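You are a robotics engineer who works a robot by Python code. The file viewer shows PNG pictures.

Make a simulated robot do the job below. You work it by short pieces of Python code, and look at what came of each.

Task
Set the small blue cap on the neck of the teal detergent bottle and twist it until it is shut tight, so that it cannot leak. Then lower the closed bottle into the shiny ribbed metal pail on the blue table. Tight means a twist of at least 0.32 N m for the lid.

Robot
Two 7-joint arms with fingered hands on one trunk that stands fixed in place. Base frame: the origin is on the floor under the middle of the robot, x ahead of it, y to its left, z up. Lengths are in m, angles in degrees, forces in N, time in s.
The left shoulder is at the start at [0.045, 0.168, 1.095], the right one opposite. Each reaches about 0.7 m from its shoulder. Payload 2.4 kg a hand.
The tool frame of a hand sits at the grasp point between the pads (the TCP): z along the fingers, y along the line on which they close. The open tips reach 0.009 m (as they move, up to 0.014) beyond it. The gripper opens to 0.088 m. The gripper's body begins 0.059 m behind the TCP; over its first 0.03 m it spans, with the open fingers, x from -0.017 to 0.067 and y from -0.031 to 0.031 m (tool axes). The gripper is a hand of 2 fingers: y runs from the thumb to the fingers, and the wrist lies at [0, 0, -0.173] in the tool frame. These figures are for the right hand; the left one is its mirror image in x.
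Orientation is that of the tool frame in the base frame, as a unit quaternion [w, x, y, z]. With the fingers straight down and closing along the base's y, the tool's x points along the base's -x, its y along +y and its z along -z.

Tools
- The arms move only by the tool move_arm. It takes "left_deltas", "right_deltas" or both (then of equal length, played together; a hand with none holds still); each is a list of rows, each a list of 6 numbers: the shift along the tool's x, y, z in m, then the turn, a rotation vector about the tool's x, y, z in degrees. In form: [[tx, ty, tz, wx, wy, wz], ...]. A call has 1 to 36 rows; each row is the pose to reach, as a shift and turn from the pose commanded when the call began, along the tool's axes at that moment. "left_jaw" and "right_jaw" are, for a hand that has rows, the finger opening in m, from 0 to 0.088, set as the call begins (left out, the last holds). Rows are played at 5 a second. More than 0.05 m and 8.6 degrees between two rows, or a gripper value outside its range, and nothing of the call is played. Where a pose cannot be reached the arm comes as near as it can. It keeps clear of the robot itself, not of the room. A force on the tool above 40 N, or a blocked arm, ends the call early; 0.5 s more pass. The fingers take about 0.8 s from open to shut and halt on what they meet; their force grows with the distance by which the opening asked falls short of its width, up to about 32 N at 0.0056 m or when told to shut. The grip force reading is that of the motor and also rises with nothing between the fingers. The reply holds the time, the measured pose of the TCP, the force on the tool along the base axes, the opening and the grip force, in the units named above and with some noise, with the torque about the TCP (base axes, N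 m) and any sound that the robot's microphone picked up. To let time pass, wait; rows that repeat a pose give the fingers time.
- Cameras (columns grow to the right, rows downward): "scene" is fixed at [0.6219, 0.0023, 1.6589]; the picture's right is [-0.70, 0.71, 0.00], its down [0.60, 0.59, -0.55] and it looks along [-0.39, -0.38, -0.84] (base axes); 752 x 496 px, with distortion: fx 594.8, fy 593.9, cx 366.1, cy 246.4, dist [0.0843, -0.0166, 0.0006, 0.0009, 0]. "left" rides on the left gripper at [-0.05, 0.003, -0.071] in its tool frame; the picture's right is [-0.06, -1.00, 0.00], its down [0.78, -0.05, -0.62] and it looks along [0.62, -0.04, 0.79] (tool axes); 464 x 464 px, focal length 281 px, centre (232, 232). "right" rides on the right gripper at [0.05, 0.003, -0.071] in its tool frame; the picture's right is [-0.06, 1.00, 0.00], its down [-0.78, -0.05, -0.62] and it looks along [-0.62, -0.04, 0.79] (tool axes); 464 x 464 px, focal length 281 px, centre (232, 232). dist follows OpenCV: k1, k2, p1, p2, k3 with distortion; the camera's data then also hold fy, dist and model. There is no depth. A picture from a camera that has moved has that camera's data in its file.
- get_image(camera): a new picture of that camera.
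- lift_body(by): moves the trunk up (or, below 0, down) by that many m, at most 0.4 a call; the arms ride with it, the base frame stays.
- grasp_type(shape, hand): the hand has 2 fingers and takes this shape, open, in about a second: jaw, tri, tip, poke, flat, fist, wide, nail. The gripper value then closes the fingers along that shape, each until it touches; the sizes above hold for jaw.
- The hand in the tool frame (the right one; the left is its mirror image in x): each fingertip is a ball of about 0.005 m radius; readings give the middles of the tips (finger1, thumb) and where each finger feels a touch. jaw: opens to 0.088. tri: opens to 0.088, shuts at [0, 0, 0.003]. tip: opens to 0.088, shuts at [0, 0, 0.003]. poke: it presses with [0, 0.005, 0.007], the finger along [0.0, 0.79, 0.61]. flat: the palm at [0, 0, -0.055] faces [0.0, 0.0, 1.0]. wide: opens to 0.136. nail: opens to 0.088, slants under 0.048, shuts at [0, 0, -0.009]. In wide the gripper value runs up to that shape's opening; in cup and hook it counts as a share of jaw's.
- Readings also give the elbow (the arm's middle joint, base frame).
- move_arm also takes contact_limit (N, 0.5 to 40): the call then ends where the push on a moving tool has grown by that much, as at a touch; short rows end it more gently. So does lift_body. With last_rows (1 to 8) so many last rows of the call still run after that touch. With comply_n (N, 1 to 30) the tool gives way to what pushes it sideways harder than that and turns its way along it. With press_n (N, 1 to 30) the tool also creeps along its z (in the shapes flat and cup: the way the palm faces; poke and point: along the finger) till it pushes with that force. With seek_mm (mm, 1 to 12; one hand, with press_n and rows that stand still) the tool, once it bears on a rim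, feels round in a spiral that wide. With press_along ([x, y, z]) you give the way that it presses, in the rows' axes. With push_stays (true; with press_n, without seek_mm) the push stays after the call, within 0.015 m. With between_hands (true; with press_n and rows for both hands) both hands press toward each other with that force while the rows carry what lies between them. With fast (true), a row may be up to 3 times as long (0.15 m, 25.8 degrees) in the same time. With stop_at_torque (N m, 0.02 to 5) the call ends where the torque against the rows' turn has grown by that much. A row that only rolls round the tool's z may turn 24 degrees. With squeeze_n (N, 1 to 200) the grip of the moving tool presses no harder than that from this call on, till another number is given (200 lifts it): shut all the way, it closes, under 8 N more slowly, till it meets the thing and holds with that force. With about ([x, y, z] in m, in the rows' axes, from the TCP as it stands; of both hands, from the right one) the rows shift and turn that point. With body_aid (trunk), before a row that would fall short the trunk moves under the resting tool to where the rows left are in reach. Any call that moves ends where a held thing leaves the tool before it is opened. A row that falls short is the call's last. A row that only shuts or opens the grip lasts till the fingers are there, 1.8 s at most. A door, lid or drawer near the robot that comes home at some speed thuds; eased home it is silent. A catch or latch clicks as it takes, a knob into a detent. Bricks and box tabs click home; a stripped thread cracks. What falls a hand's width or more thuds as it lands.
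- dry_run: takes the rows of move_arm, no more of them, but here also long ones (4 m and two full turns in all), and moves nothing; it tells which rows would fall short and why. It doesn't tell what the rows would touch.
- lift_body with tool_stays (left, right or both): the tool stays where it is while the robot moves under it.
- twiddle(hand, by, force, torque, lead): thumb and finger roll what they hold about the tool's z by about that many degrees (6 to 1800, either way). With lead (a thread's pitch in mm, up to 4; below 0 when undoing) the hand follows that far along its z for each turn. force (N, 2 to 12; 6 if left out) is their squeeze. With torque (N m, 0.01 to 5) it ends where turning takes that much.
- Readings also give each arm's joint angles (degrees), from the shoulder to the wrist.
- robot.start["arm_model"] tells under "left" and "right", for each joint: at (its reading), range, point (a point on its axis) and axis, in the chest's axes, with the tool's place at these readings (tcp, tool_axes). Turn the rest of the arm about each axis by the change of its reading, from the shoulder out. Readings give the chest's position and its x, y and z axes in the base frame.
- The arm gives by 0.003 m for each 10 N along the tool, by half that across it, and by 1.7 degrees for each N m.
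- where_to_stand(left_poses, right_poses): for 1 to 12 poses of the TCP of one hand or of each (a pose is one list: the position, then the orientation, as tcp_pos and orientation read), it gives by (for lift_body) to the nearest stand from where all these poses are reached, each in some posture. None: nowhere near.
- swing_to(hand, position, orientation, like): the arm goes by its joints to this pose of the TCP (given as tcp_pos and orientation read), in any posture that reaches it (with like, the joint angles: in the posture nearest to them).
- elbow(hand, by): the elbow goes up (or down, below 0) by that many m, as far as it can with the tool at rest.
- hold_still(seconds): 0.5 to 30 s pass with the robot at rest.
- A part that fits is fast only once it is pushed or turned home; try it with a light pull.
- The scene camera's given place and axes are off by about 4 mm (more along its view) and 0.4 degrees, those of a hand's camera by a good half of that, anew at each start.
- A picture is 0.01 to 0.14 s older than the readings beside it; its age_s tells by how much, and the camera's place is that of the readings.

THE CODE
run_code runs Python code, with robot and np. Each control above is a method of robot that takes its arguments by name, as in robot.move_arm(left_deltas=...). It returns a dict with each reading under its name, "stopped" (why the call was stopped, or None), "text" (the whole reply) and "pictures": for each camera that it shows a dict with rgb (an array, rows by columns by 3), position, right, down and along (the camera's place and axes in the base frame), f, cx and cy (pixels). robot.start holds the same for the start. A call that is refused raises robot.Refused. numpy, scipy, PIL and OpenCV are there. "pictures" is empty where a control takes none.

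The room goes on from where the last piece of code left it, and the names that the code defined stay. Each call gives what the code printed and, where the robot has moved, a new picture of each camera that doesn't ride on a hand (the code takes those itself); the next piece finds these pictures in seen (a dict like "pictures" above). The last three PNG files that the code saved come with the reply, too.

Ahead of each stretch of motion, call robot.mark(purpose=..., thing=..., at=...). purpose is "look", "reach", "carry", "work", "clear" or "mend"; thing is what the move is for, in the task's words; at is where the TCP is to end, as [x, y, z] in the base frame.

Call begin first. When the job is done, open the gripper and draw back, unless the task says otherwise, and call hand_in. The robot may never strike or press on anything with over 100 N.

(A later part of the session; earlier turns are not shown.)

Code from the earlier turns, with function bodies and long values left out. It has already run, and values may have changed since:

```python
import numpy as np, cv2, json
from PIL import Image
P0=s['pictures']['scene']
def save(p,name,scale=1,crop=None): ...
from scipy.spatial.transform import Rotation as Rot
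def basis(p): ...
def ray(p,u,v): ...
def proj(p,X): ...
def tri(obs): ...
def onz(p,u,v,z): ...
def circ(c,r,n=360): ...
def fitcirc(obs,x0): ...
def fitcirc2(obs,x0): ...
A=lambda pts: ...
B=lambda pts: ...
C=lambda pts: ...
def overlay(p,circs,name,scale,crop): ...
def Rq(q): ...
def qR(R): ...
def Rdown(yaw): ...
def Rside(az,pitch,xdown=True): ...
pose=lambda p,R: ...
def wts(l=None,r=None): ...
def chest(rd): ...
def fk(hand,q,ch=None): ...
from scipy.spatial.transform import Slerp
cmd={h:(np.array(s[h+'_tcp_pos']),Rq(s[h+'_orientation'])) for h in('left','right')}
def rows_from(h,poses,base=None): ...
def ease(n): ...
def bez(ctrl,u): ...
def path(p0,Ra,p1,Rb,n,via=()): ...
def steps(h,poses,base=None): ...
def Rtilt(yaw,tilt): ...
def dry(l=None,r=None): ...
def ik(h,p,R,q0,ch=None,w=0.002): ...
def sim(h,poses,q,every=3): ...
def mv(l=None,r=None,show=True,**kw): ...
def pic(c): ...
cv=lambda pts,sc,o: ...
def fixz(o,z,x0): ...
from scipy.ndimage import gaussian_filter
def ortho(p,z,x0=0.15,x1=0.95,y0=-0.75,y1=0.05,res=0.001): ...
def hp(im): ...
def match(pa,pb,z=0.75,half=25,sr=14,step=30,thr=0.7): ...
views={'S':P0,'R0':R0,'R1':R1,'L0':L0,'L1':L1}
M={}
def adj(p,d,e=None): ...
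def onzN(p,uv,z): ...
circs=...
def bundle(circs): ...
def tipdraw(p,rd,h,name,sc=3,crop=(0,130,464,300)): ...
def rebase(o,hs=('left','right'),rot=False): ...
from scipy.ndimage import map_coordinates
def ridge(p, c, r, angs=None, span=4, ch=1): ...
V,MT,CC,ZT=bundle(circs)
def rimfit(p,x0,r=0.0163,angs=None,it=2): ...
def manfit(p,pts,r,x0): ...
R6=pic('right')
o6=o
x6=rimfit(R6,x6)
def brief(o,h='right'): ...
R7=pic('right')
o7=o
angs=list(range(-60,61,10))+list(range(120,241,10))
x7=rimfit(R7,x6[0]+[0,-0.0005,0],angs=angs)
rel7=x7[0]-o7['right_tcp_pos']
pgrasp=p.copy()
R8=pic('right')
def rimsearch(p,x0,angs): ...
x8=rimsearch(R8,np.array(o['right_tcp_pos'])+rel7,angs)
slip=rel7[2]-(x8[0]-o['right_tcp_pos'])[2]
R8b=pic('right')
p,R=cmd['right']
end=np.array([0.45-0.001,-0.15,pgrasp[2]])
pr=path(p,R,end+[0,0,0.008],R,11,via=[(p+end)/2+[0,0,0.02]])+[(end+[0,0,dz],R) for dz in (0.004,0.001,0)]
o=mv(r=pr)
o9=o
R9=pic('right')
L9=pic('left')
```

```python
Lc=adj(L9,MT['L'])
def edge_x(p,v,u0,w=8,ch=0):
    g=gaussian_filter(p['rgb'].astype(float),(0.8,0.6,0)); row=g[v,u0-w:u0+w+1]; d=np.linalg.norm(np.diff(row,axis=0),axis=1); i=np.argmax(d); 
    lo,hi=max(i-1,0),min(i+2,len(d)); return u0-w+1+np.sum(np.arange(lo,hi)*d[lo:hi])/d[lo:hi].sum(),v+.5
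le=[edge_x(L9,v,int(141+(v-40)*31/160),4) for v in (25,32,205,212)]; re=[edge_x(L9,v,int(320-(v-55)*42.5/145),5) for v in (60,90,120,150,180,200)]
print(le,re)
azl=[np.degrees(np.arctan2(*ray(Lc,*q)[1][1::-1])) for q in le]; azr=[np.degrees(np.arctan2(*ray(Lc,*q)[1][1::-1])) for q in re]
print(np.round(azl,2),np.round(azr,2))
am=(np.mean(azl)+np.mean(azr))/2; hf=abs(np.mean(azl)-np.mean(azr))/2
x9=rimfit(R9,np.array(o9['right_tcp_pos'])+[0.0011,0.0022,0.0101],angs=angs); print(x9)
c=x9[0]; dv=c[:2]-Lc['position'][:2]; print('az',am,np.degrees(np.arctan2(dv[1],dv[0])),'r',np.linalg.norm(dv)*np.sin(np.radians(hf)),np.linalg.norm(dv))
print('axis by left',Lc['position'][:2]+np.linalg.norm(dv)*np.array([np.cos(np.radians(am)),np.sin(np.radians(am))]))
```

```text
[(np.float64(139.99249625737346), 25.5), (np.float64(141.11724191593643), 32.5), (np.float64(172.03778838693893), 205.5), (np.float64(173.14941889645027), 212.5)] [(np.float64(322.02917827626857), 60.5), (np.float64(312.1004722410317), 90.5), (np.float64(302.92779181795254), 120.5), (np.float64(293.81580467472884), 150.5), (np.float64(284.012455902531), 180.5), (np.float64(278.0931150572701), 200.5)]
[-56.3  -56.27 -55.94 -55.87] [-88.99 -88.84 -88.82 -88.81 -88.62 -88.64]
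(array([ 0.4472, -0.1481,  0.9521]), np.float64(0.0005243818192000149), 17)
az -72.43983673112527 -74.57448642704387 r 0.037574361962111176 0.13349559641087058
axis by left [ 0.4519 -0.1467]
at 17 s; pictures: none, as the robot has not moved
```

```python
AX=np.array([0.451,-0.150])
Rl2=Rside(-72,13); dirh=np.array([np.cos(np.radians(-72)),np.sin(np.radians(-72)),0])
gL=np.r_[AX,0.83]-0.001*dirh
cmd['left']=(np.array(o9['left_tcp_pos']),cmd['left'][1])
pl=path(*cmd['left'],gL,Rl2,7)
p,R=cmd['right']; pr=[(p+[0,0,-dz],R) for dz in (0.0008,0.0014,0.0014,0.0014,0.0014,0.0014,0.0014)]
d=dry(l=pl,r=pr); print(d['text'],steps('left',pl))
if 'every row is in reach' in d['text']:
    robot.mark(purpose='reach',thing='teal detergent bottle (hold it with the left hand)',at=[float(v) for v in gL])
    o=mv(l=pl,r=pr,show=False); brief(o); brief(o,'left')
    if not o['stopped'] and o['right_wrist_force'][2]>-2.5:
        robot.mark(purpose='clear',thing='teal detergent bottle',at=[float(v) for v in o['right_tcp_pos']])
        o=mv(r=[cmd['right']],right_jaw=0.058,show=False); brief(o)
    o10=o
    R10=pic('right'); L10=pic('left'); save(R10,'r10.png',2); save(L10,'l10.png',2)
save(P0,'pail.png',6,(255,145,415,305))
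```

```text
every row is in reach
left fingertips at the last pose, as now bent (base frame): [[0.499, -0.137, 0.828], [0.405, -0.167, 0.828]]
right fingertips at the last pose, as now bent (base frame): [[0.452, -0.132, 0.934], [0.451, -0.169, 0.935]] (np.float64(0.017), np.float64(0.99))
19.5 None {'tcp_pos': [0.4497, -0.1506, 0.9386], 'orientation': [0.104, -0.002, 0.995, 0.0], 'wrist_force': [-0.3, -1.2, 1.7], 'torque': [0.02, 0.04, 0.01], 'gripper_width': 0.0275, 'finger_force': 23.6, 'fingertips': [[-0.0002, 0.0185, 0.0033], [-0.0008, -0.0188, 0.0019]], 'touch': [[0.0001, 0.016, 0.0037], [-0.0002, -0.0175, 0.0016]], 'joint angles': [-50.1, 143.7, 46.1, 103.4, 102.2, -57.4, -33.4]} {}
19.5 None {'tcp_pos': [0.4511, -0.149, 0.8289], 'orientation': [0.504, 0.458, 0.634, -0.366], 'wrist_force': [0.2, -0.2, 0.9], 'torque': [0.02, 0.02, 0.03], 'gripper_width': 0.0879, 'finger_force': 0.0, 'fingertips': [[0.0001, 0.0493, 0.0028], [0.0005, -0.0505, 0.003]], 'joint angles': [71.4, 14.8, -103.2, 75.7, -130.1, -11.4, -71.0]} {}
21.6 None {'tcp_pos': [0.4502, -0.1501, 0.9402], 'orientation': [0.104, -0.001, 0.995, -0.001], 'wrist_force': [0.1, 0.2, -0.4], 'mean force': [0.06, -0.18, -0.55], 'torque': [0.02, 0.03, 0.02], 'gripper_width': 0.0569, 'finger_force': 0.1, 'fingertips': [[-0.0002, 0.0347, 0.0037], [-0.0006, -0.0336, 0.0029]], 'joint angles': [-49.9, 143.6, 46.2, 103.5, 102.3, -57.6, -33.6]} {}
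at 22 s; pictures: scene, r10.png, l10.png, pail.png
```

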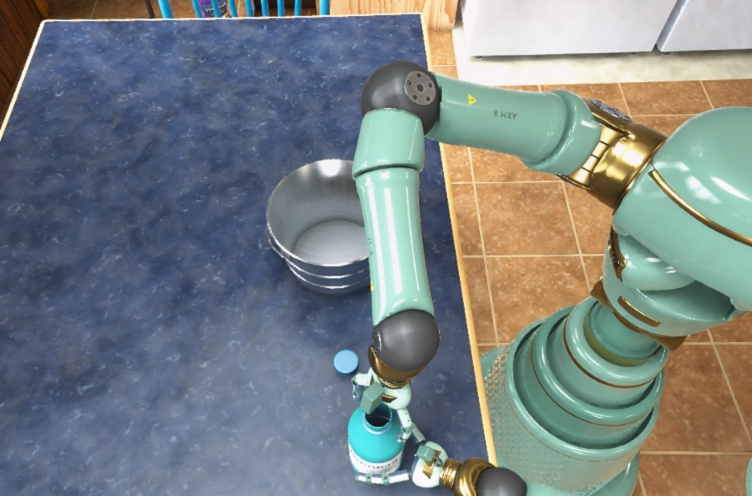

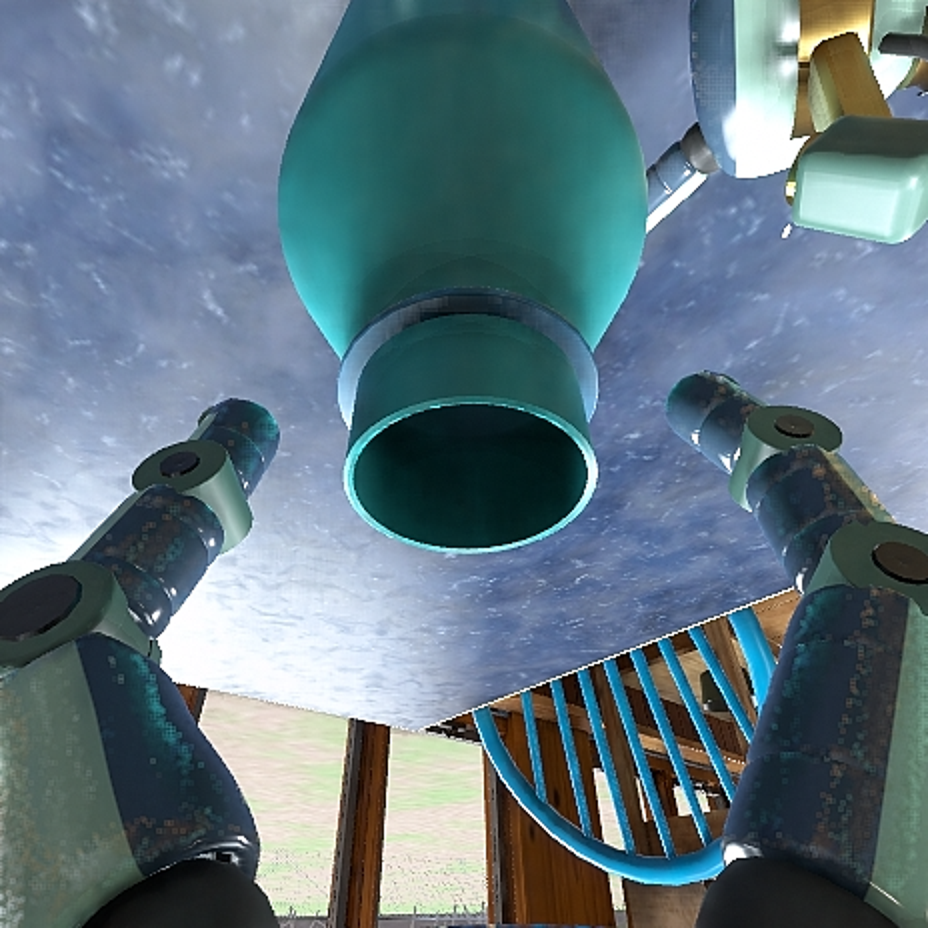

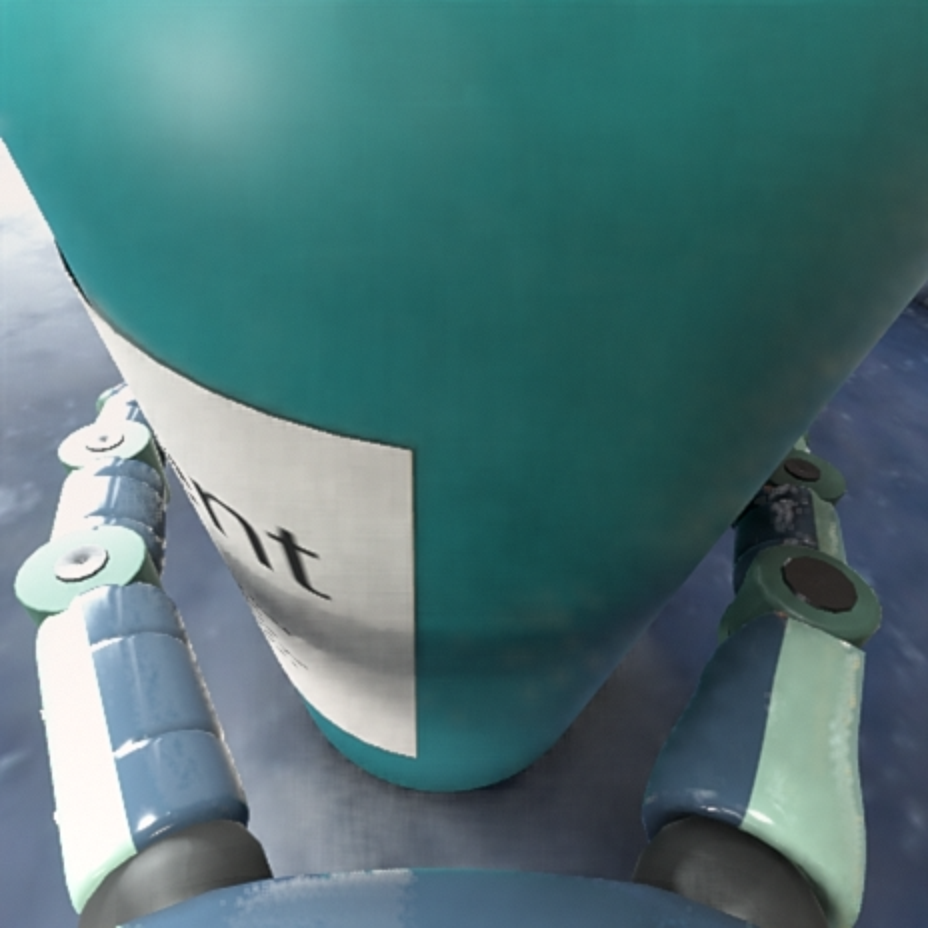

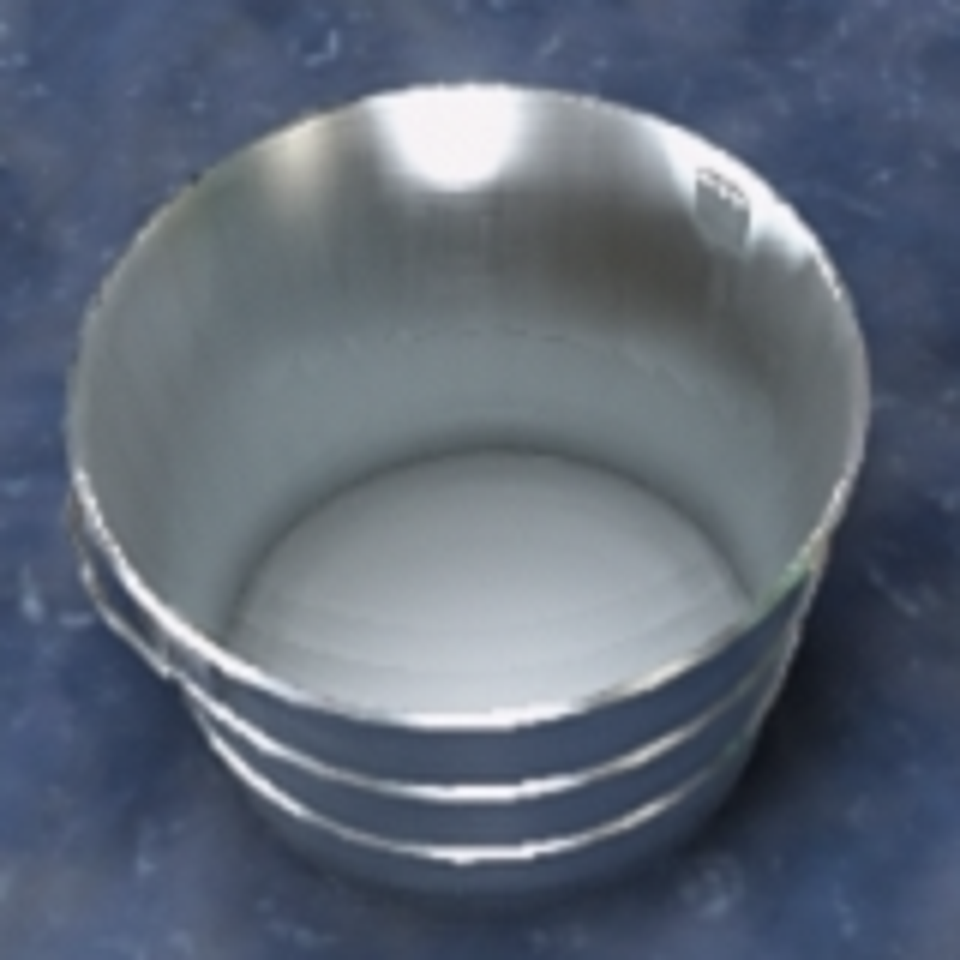

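```python
Lc=adj(L10,MT['L'])
le=[edge_x(L10,v,u,5) for u,v in ((100,252),(118,287),(136,322),(147,343))]; re=[edge_x(L10,v,u,5) for u,v in ((440,168),(420,192),(350,280),(310,331))]
print(np.round(le,1),np.round(re,1))
azl=[np.degrees(np.arctan2(*ray(Lc,*q)[1][1::-1])) for q in le]; azr=[np.degrees(np.arctan2(*ray(Lc,*q)[1][1::-1])) for q in re]
print(np.round(azl,2),np.round(azr,2))
am=(np.mean(azl)+np.mean(azr))/2; hf=abs(np.mean(azl)-np.mean(azr))/2
ax=Lc['position'][:2]+0.0375/np.sin(np.radians(hf))*np.array([np.cos(np.radians(am)),np.sin(np.radians(am))])
print(ax,o10['left_tcp_pos'],Rl2.inv().apply(np.r_[ax,0.829]-o10['left_tcp_pos']))
x10=manfit(R10,np.array([(348,475),(470,401),(594,472),(470,549),(385,424),(556,422)])/2,0.0163,[0.45,-0.15,0.949]); x10=rimfit(R10,x10); print(x10)
# right path to the cap
p,R=cmd['right']; offR=np.array(o10['right_tcp_pos'])-p; print(offR)
CAP=np.array([0.3829,-0.2806])
hovC=np.r_[CAP,0.80]-offR; Rc=Rdown(100)
n=18; sl=Slerp([0,1],Rot.concatenate([R,Rc])); u=ease(n)
pr=[(bez([p,p+[0,0,0.10],np.r_[CAP+[0,-0.02],1.02],np.r_[CAP,0.92],hovC],t),sl(min(1,max(0,(t-0.08)/0.92)))) for t in u]
print(steps('right',pr)); 
def handpts(P,Rr_,w=0.058):
    pts=[(0,w/2+.005,0.003,.006),(0,-w/2-.005,0.003,.006),(0,w/2+.015,-0.02,.01),(0,-w/2-.015,-0.02,.01),(0,0,-0.075,.035),(0.05,0,-0.075,.02),(-0.05,0,-0.105,.025),(0,0,-0.173,.045)]
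    return [(P+Rr_.apply(q[:3]),q[3]) for q in pts]
def dbot(X):
    r=np.linalg.norm(X[:2]-AX); prof=np.array([(0.0375,z) for z in np.arange(.75,.889,.002)]+[(0.0375-(z-.888)*.55,z) for z in np.arange(.888,.925,.002)]+[(0.0168,z) for z in np.arange(.925,.95,.002)])
    return np.min(np.hypot(prof[:,0]-r,prof[:,1]-X[2]))
for P,Rr_ in pr: print(P,round(min(dbot(X)-r for X,r in handpts(P,Rr_)),3))
print(dry(r=pr+[(np.r_[CAP,0.76],Rc)])['text'])
q=sim('right',pr+[(np.r_[CAP,0.76],Rc)],o10['right_joint angles'],6)
```

```text
[[102.2 252.5]
 [115.9 287.5]
 [135.1 322.5]
 [148.  343.5]] [[441.2 168.5]
 [419.  192.5]
 [350.8 280.5]
 [307.  331.5]]
[-35.48 -34.15 -34.06 -34.56] [-115.64 -115.22 -115.55 -114.65]
[ 0.4519 -0.1468] [0.4511, -0.149, 0.829] [ 0.0004  0.0014 -0.0018]
(array([ 0.4519, -0.1495,  0.9473]), np.float64(0.00016760260263861955), 36)
[ 0.0012 -0.0001  0.0023]
(np.float64(0.0259), np.float64(8.46))
[ 0.4488 -0.1504  0.9464] 0.011
[ 0.4479 -0.1525  0.9576] 0.01
[ 0.4457 -0.1574  0.9701] 0.015
[ 0.4419 -0.166   0.9822] 0.024
[ 0.4362 -0.1786  0.9919] 0.034
[ 0.4289 -0.1945  0.9975] 0.043
[ 0.4205 -0.2125  0.9979] 0.054
[ 0.4117 -0.2307  0.9922] 0.068
[ 0.4035 -0.2473  0.9804] 0.084
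[ 0.3964 -0.2608  0.9632] 0.1
[ 0.3909 -0.2706  0.9417] 0.101
[ 0.3869 -0.2767  0.9173] 0.087
[ 0.3844 -0.2798  0.8917] 0.075
[ 0.383  -0.2809  0.8666] 0.068
[ 0.3823 -0.281   0.8436] 0.067
[ 0.382  -0.2808  0.8239] 0.059
[ 0.3818 -0.2806  0.8084] 0.053
[ 0.3817 -0.2805  0.7977] 0.052
every row is in reach
right fingertips at the last pose, as now bent (base frame): [[0.352, -0.286, 0.755], [0.419, -0.275, 0.756]]
0 [ 0.4488 -0.1504  0.9464] [-50. 144.  47. 103. 103. -58. -34.] err 0.00 elbow [ 0.246 -0.313  1.209]
6 [ 0.4205 -0.2125  0.9979] [-42. 128.  49. 105. 108. -71. -76.] err 0.00 elbow [ 0.194 -0.367  1.205]
12 [ 0.3844 -0.2798  0.8917] [ -53.  116.   43.  107.   98.  -66. -131.] err 0.00 elbow [ 0.172 -0.403  1.149]
18 [ 0.3829 -0.2806  0.76  ] [ -66.  137.   22.   96.  105.  -35. -154.] err 0.00 elbow [ 0.248 -0.346  1.134]
at 22 s; pictures: scene
```

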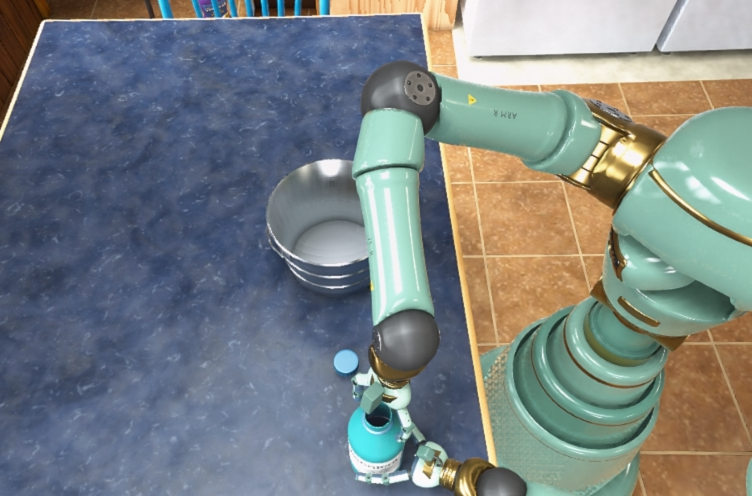

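```python
n=19; u=ease(n)
pr=[(bez([p,p+[0,0,0.10],np.r_[CAP+[0,-0.02],1.0],np.r_[CAP,0.90],hovC],t),sl(min(1,max(0,(t-0.08)/0.92)))) for t in u]
print(steps('right',pr),min(min(dbot(X)-r for X,r in handpts(P,Rr_)) for P,Rr_ in pr))
robot.mark(purpose='reach',thing='small blue cap',at=[0.383,-0.2806,0.80])
o=mv(l=[cmd['left']]*n,r=pr,left_jaw=0.0,right_jaw=0.06,squeeze_n=26); o11=o
R11=pic('right'); L11=pic('left'); save(R11,'r11.png',2); save(L11,'l11.png',2)
```

```text
(np.float64(0.0234), np.float64(8.04)) 0.009686268707807354
clock: 25.8
left_tcp_pos: [0.4513, -0.1487, 0.8289]
left_orientation: [0.503, 0.459, 0.633, -0.367]
left_wrist_force: [0.5, 0.4, -0.5]
left_torque: [0.02, -0.04, -0.01]
left_gripper_width: 0.0664
left_finger_force: 26.5
left_shape: jaw
left_fingertips: [[-0.0002, 0.0385, 0.0042], [-0.0004, -0.0389, 0.0032]]
left_touch: [[0.0003, 0.038, 0.0013], [0.0, -0.0368, -0.0005]]
left_joint angles: [71.1, 14.4, -103.9, 74.6, -130.3, -12.4, -70.7]
left_elbow: [0.2879, 0.2109, 0.9814]
right_tcp_pos: [0.384, -0.2803, 0.7972]
right_orientation: [0.0, 0.767, -0.642, -0.001]
right_wrist_force: [-0.3, 0.0, -0.5]
right_torque: [-0.02, 0.01, 0.02]
right_gripper_width: 0.0598
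right_finger_force: 0.1
right_shape: jaw
right_fingertips: [[-0.0001, 0.0347, 0.0042], [-0.001, -0.0354, 0.0031]]
right_joint angles: [-62.7, 128.6, 29.7, 100.3, 98.5, -45.8, -152.0]
right_elbow: [0.2213, -0.3721, 1.142]
left joints allow a turn about the tool's z of: [130.0, -260.0]
right joints allow a turn about the tool's z of: [330.0, -20.0]
trunk travel left (down, up): [-0.324, 0.525]
chest position: [0.0298, -0.002, 1.1006]
chest axes: [[0.9948, 0.0001, -0.1017], [0.0, 1.0, 0.0011], [0.1017, -0.0011, 0.9948]]
at 26 s; pictures: scene, r11.png, l11.png
```

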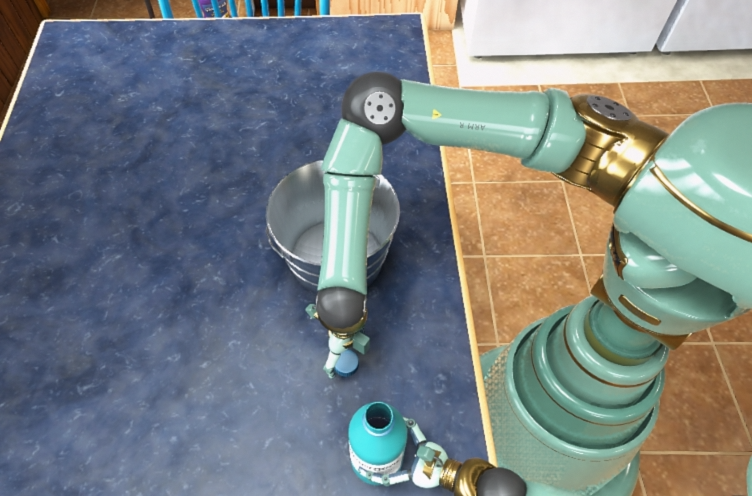

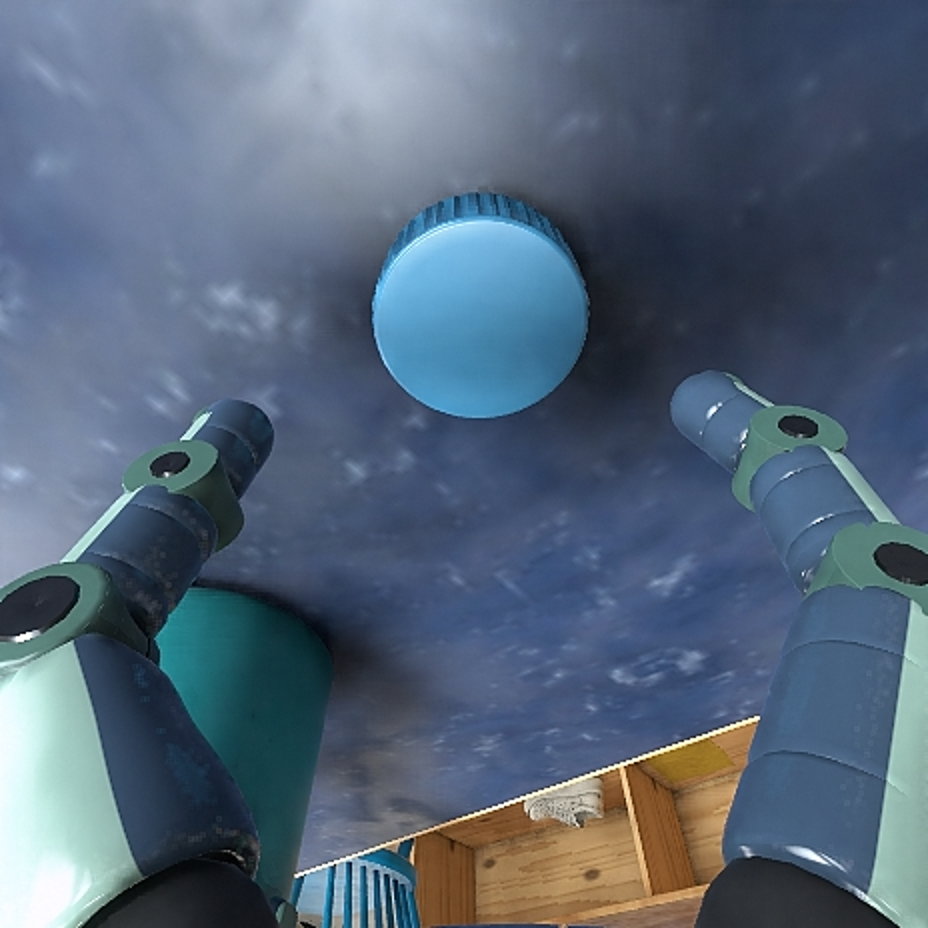

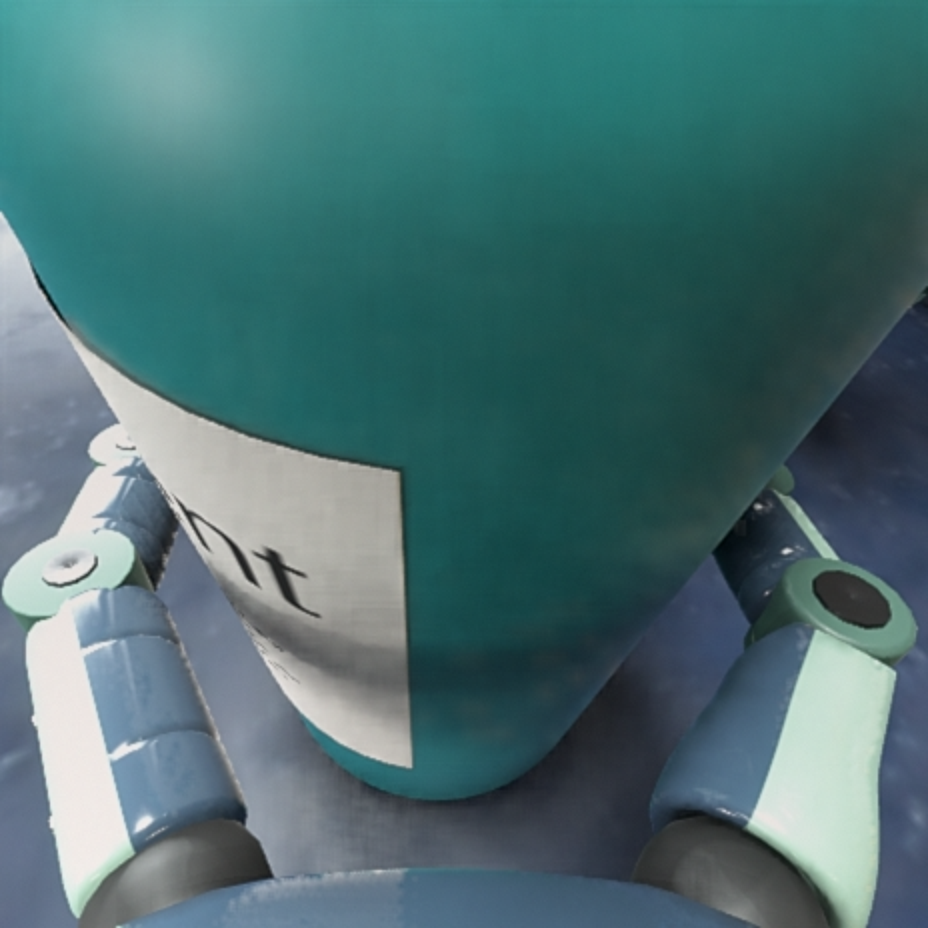

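```python
def edgepts(p,c,r,angs,span=3,chan=lambda im:im[...,2].astype(float),sign=-1,sig=0.7):
    g=gaussian_filter(chan(p['rgb']),sig); pts=[]
    for a in np.radians(angs):
        e=np.array([np.cos(a),np.sin(a),0]); u=proj(p,np.array(c)+r*e)[0]; nn=proj(p,np.array(c)+(r+.001)*e)[0]-u; nn/=np.linalg.norm(nn)
        t=np.arange(-span,span+.01,.1); q=u+t[:,None]*nn
        v=map_coordinates(g,[q[:,1]-.5,q[:,0]-.5],order=3); i=np.argmax(sign*np.gradient(v))
        if 0<i<len(t)-1: pts.append(q[i])
    return np.array(pts)
Rc11=adj(R11,MT['R'])
xc=manfit(R11,np.array([(373,320),(480,217),(588,312),(480,417),(400,385),(560,385),(410,240),(552,243)])/2,0.02,[0.383,-0.28,0.766]); print(xc)
cp=edgepts(Rc11,xc,0.02,range(0,360,10)); print(len(cp),manfit(R11,cp,0.02,xc))
views['R11']=R11; views['R10']=R10
for a,b in [('R0','R11'),('S','R11'),('L1','R11'),('L0','R11'),('L1','R10'),('R0','R10'),('S','R10')]:
    m=match(views[a],views[b],half=18,step=20,sr=12,thr=0.75)
    m=[x for x in m if np.linalg.norm(x[2])<12]
    if m: M[a,b]=m; print(a,b,len(m),np.median([x[2] for x in m],0))
circs['cap']=(circs['cap'][0],circs['cap'][1][:4]+[('R11',cp[::2])])
V,MT,CC,ZT=bundle(circs)
S11=pic('scene'); Sc=adj(S11,MT['S'])
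save(S11,'a.png',8,(330,385,440,495))
overlay(V['R11'],[(CC['cap'][:3],0.02,'red'),(np.r_[CC['cap'][:2],ZT],0.02,'yellow')],'b.png',7,(170,85,310,225))
```

```text
[ 0.3814 -0.2829  0.7636]
36 [ 0.3814 -0.283   0.7637]
R0 R11 32 [-1.4346  1.0029]
S R11 36 [-1.3004  0.4708]
L1 R11 7 [-0.9683  1.2418]
L0 R11 31 [-2.9658  2.1953]
L1 R10 3 [-3.8816 -6.0908]
R0 R10 45 [-2.6758 -6.5717]
table 0.7489 0.0012 rms 0.46
S [-3.7994 -2.4334 -1.3839] [0.0288 0.1007 0.334 ]
R [-0.3604 -1.1089  7.5234] [0.1592 0.2262 0.1739]
L [ 0.0581 -0.905  -0.2046] [-0.1948  0.1369  0.1577]
R0 [-0.0676 -1.766  -0.6383] [-0.0066  0.0796  0.0067]
R1 [ 0.1418  0.5119 -0.9205] [ 0.0321 -0.1065 -0.0773]
L0 [0.1042 0.0284 0.4284] [-0.0471 -0.0012  0.0078]
L1 [ 0.1099 -0.4874 -0.1344] [ 0.0595  0.007  -0.0294]
R2 [-0.3054  0.0325 -0.0019] [-0.0556  0.0065  0.0091]
R11 [0.1005 0.462  0.5391] [-0.0836  0.0486 -0.0139]
R10 [-0.1357  0.503   0.4278] [ 0.057  -0.0088  0.0813]
neck [ 0.5447 -0.2673  0.9474  0.0163] [0.0006 0.0005 0.0011 0.0001]
cap [ 0.3828 -0.2826  0.7644  0.0199] [0.0005 0.0005 0.0012 0.0001]
at 26 s; pictures: a.png, b.png
```

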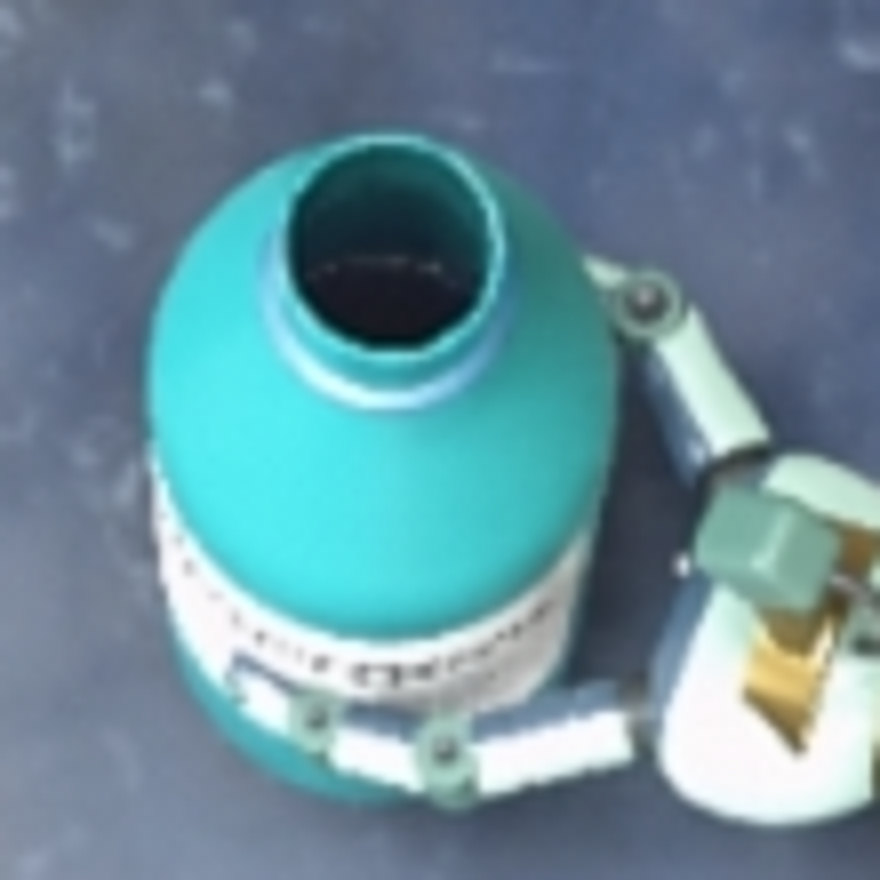

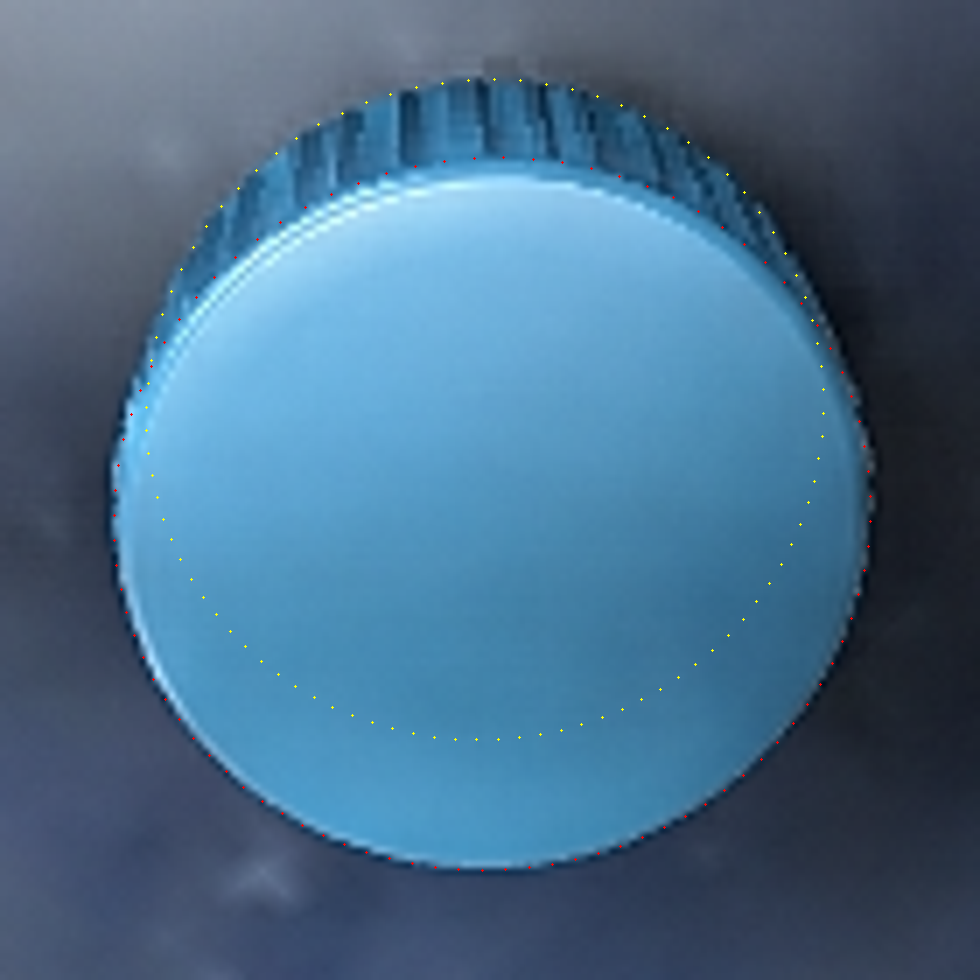

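```python
p,R=cmd['right']; offR=np.array(o11['right_tcp_pos'])-p
gC=np.array([0.3828,-0.2829,0.7595])
pr=path(p,R,gC-offR,R,5,via=[gC-offR+[0,0,0.02]])
robot.mark(purpose='reach',thing='small blue cap',at=[float(v) for v in gC])
o=mv(r=pr,right_jaw=0.054,show=False); brief(o); o12=o
R12=pic('right'); save(R12,'r12.png',2)
Rc12=adj(R12,MT['R']); cp=edgepts(Rc12,[0.3828,-0.2828,0.7642],0.0199,range(0,360,10),span=6); xc=manfit(R12,cp,0.0199,[0.383,-0.283,0.764]); print(len(cp),xc,Rq(o['right_orientation']).inv().apply(xc-o['right_tcp_pos']))
overlay(Rc12,[(xc,0.0199,'red'),(xc-[0,0,0.0155],0.02,'yellow')],'b.png',4,(110,110,360,310))
```

```text
27.3 None {'tcp_pos': [0.3821, -0.2834, 0.7598], 'orientation': [-0.002, 0.767, -0.642, 0.0], 'wrist_force': [0.5, 0.4, 0.8], 'torque': [0.0, 0.02, 0.03], 'gripper_width': 0.0525, 'finger_force': 0.0, 'fingertips': [[0.001, 0.0309, 0.0041], [-0.0008, -0.0337, 0.0033]], 'touch': [[0.0001, 0.0331, 0.0089], None], 'joint angles': [-67.0, 136.5, 21.3, 95.4, 104.4, -33.6, -153.9]} {}
34 [ 0.3822 -0.2824  0.7642] [-0.001  -0.0003 -0.0044]
at 27 s; pictures: scene, r12.png, b.png
```

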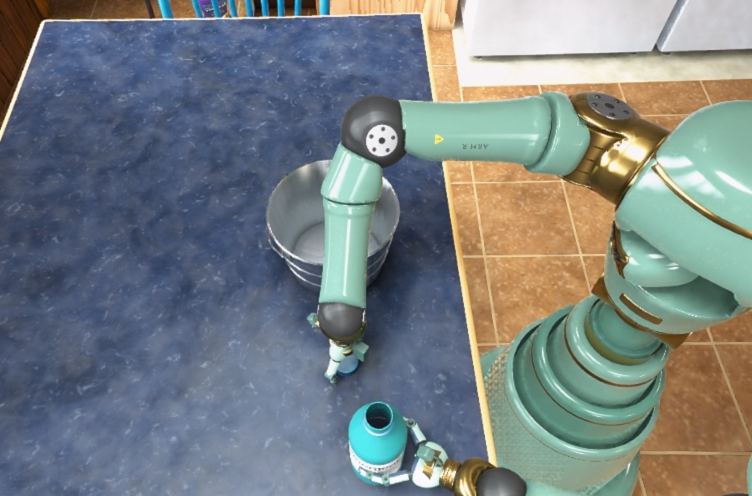

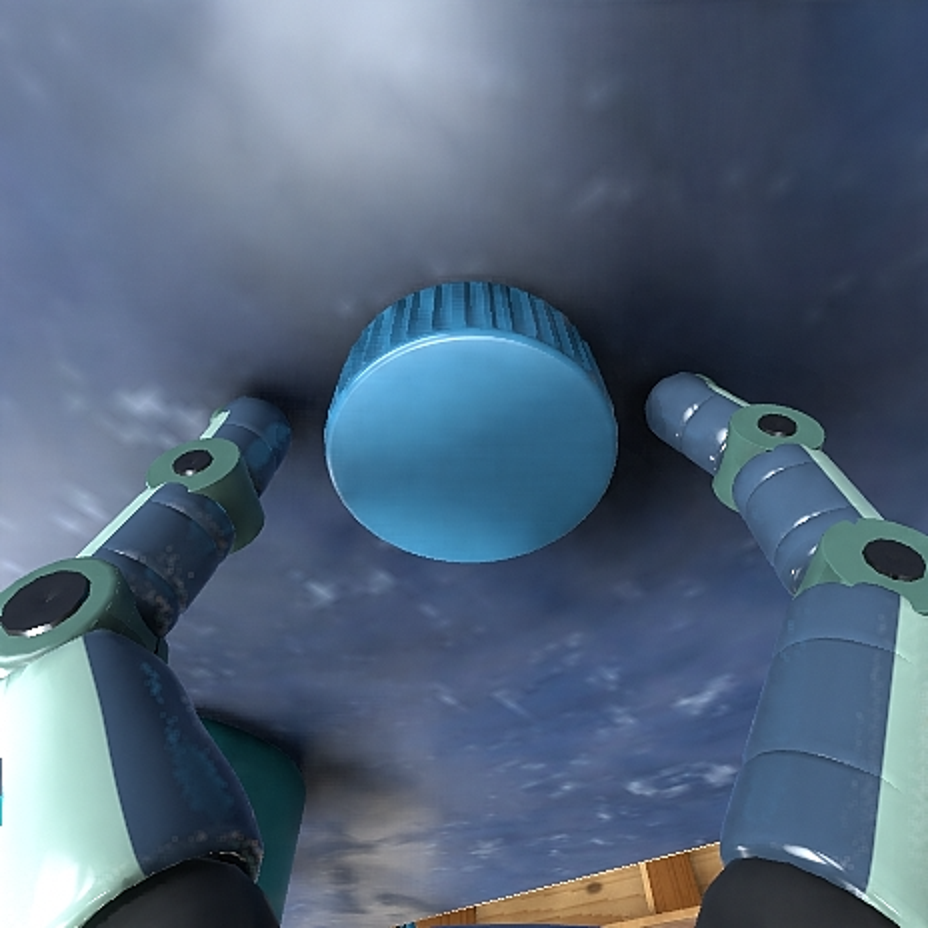

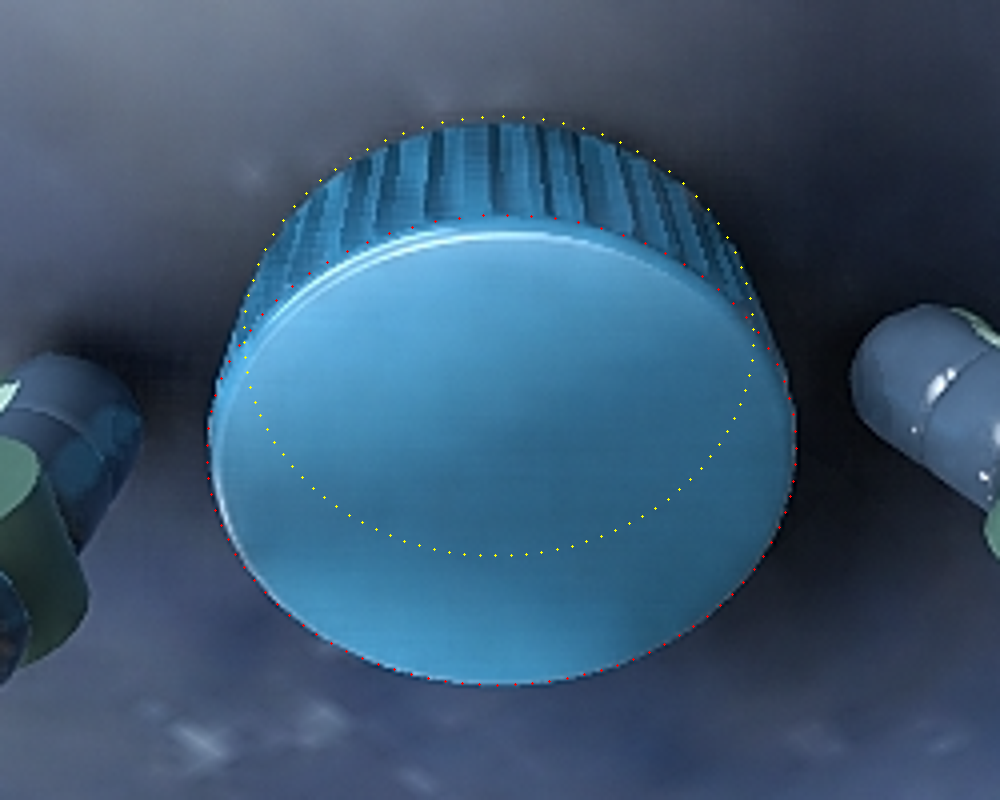

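```python
o=mv(r=[cmd['right']],right_jaw=0.0,squeeze_n=16,show=False); brief(o)
if o['right_finger_force']<13:
    o=robot.hold_still(seconds=0.5); brief(o)
o13=o; brief(o,'left')
R13=pic('right'); save(R13,'r13.png',2)
```

```text
28.9 None {'tcp_pos': [0.3818, -0.2835, 0.7596], 'orientation': [-0.001, 0.767, -0.642, 0.0], 'wrist_force': [0.1, 0.0, 0.5], 'mean force': [-0.29, -0.08, 1.18], 'torque': [-0.01, 0.04, -0.01], 'gripper_width': 0.034, 'finger_force': 15.5, 'fingertips': [[0.0, 0.023, 0.0031], [0.0005, -0.0218, 0.0031]], 'touch': [[-0.0004, 0.0217, 0.0026], [-0.0009, -0.0185, 0.0035]], 'joint angles': [-67.0, 136.5, 21.4, 95.4, 104.4, -33.7, -153.9]} {}
28.9 None {'tcp_pos': [0.4512, -0.1488, 0.8289], 'orientation': [0.504, 0.46, 0.633, -0.367], 'wrist_force': [0.3, 0.3, 0.6], 'mean force': [0.66, 0.0, 0.02], 'torque': [0.01, -0.02, 0.02], 'gripper_width': 0.0664, 'finger_force': 25.4, 'fingertips': [[-0.0002, 0.0385, 0.0042], [-0.0004, -0.0389, 0.0032]], 'touch': [[-0.0004, 0.0384, 0.0022], [-0.0006, -0.0377, -0.0007]], 'joint angles': [70.8, 14.0, -104.3, 73.7, -130.4, -13.0, -70.5]} {}
at 29 s; pictures: scene, r13.png
```

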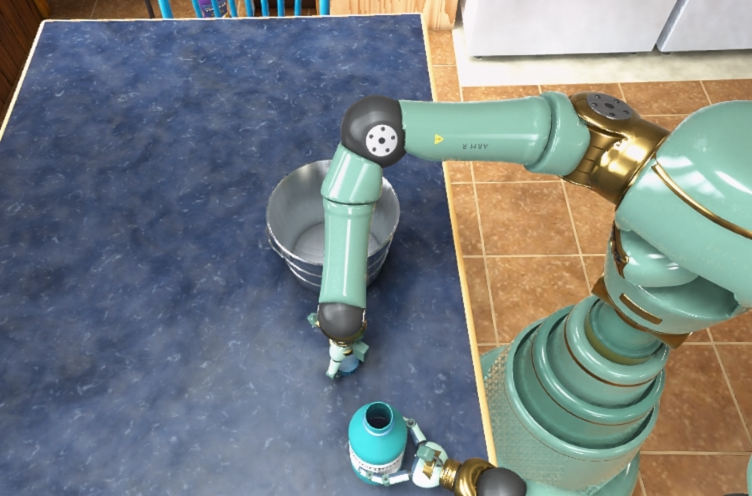

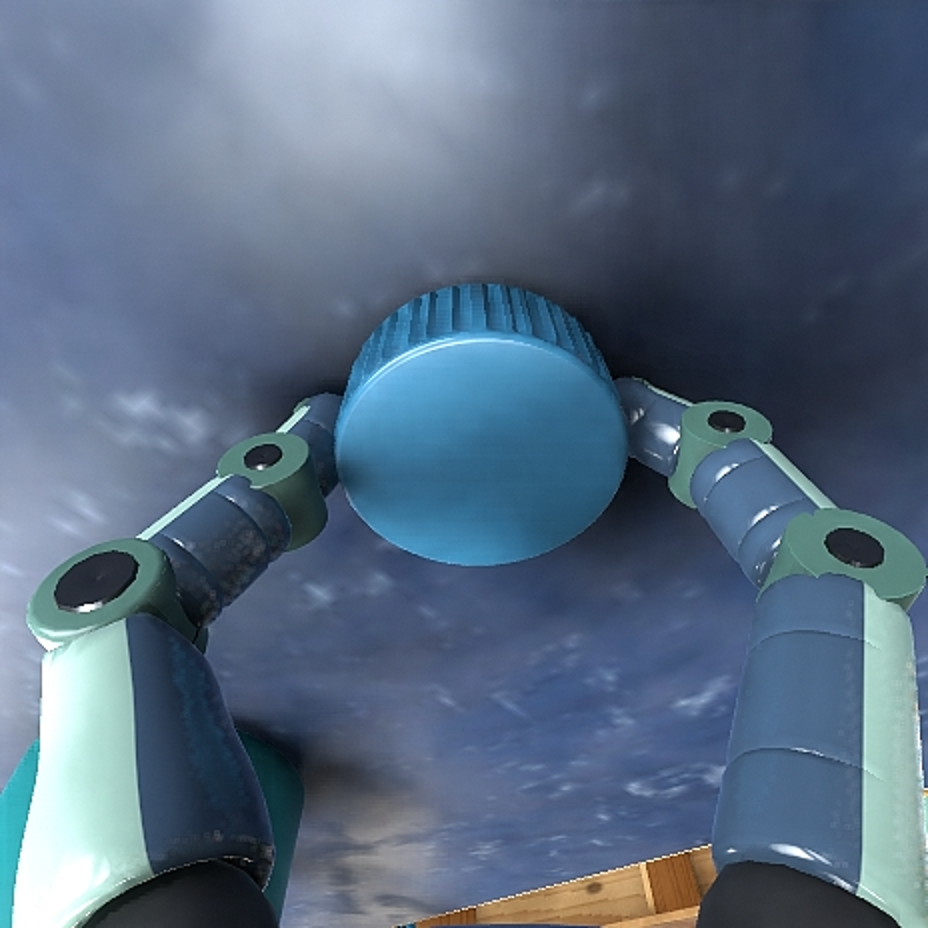

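```python
Sc=adj(S11,MT['S'])
pts=cv([(283,245),(315,170),(390,137),(465,165),(500,240),(470,320),(395,352),(315,322)],8,(330,385))
xs,e=fixz((Sc,pts),0.9478,[0.452,-0.148,0.016]); print('neck by scene',xs,e)
for Lp in (L10,L11):
    Lc=adj(Lp,MT['L'])
    g=Lp['rgb'].astype(float)
    le=[edge_x(Lp,v,u,7) for u,v in (((116,287),(135,322),(148,343),(165,372)) if Lp is L10 else ((110,287),(129,322),(143,347),(162,376)))]; re=[edge_x(Lp,v,u,7) for u,v in ((440,168),(420,192),(350,280),(310,331))]
    print(np.round([np.degrees(np.arctan2(*ray(Lc,*q)[1][1::-1])) for q in le],2),np.round([np.degrees(np.arctan2(*ray(Lc,*q)[1][1::-1])) for q in re],2))
NK=xs[:2]
p,R=cmd['right']; offR=np.array(o13['right_tcp_pos'])-p; print(offR)
Rs=Rdown(118); hovN=np.r_[NK,0.988]-offR
n=15; sl=Slerp([0,1],Rot.concatenate([R,Rs]))
pr=[(bez([p,p+[0,0,0.16],np.r_[p[:2]+[0.01,0.02],1.02],hovN+[-0.01,-0.02,0.02],hovN],t),sl(min(1,max(0,(t-0.1)/0.9)))) for t in ease(n)]
print(steps('right',pr),[round(min(dbot(X)-r for X,r in handpts(P,Rr_,0.04)+[(P+[0,0,0.003],0.022)]),3) for P,Rr_ in pr])
dn=(hovN-[0,0,0.04],Rs)
print(dry(r=pr+[dn])['text'])
```

```text
neck by scene [ 0.4528 -0.1477  0.0162] 0.00015
[-34.23 -34.15 -34.67 -36.5 ] [-115.67 -115.26 -115.59 -114.69]
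[-33.17 -34.29 -31.65 -33.38] [-115.89 -115.91 -116.81 -115.76]
[ 0.0013 -0.0004 -0.0004]
(np.float64(0.0359), np.float64(1.86)) [np.float64(0.053), np.float64(0.055), np.float64(0.066), np.float64(0.072), np.float64(0.077), np.float64(0.078), np.float64(0.069), np.float64(0.058), np.float64(0.049), np.float64(0.039), np.float64(0.033), np.float64(0.029), np.float64(0.027), np.float64(0.025), np.float64(0.023)]
every row is in reach
right fingertips at the last pose, as now bent (base frame): [[0.433, -0.158, 0.945], [0.472, -0.137, 0.945]]
at 29 s; pictures: scene
```

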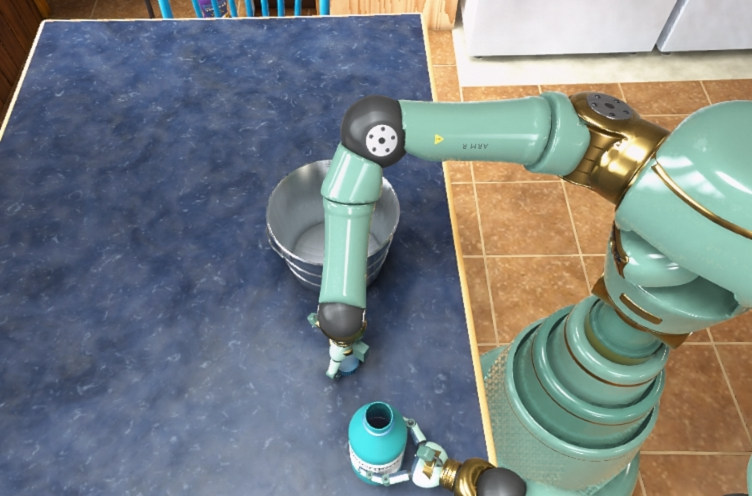

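```python
robot.mark(purpose='carry',thing='small blue cap',at=[float(NK[0]),float(NK[1]),0.988])
o=mv(r=pr); o14=o
R14=pic('right'); save(R14,'r14.png',2); save(R14,'a.png',6,(160,70,320,290))
```

```text
clock: 32.2
left_tcp_pos: [0.4512, -0.1486, 0.8289]
left_orientation: [0.504, 0.459, 0.633, -0.367]
left_wrist_force: [1.0, 0.1, 1.0]
left_torque: [-0.01, -0.05, -0.01]
left_gripper_width: 0.0663
left_finger_force: 26.1
left_shape: jaw
left_fingertips: [[-0.0002, 0.0385, 0.0042], [-0.0004, -0.0389, 0.0032]]
left_touch: [[-0.0002, 0.0375, 0.0011], [-0.0004, -0.0375, -0.0011]]
left_joint angles: [71.0, 14.3, -103.9, 74.4, -130.3, -12.4, -70.7]
left_elbow: [0.2856, 0.2081, 0.9821]
right_tcp_pos: [0.4532, -0.1482, 0.9879]
right_orientation: [0.001, 0.856, -0.517, 0.0]
right_wrist_force: [-0.8, 0.0, 0.7]
right_torque: [-0.01, 0.0, 0.01]
right_gripper_width: 0.0335
right_finger_force: 16.1
right_shape: jaw
right_fingertips: [[0.0, 0.023, 0.0031], [0.0005, -0.0218, 0.0031]]
right_touch: [[0.0003, 0.0208, 0.0026], [0.0001, -0.0184, 0.0029]]
right_joint angles: [-54.3, 145.4, 57.9, 88.9, 115.1, -77.7, -163.1]
right_elbow: [0.2546, -0.303, 1.2054]
right joints allow a turn about the tool's z of: [330.0, -10.0]
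trunk travel left (down, up): [-0.329, 0.521]
chest position: [0.0295, -0.0011, 1.1014]
chest axes: [[0.9948, 0.0001, -0.1014], [0.0, 1.0, 0.0007], [0.1014, -0.0007, 0.9948]]
at 32 s; pictures: scene, r14.png, a.png
```

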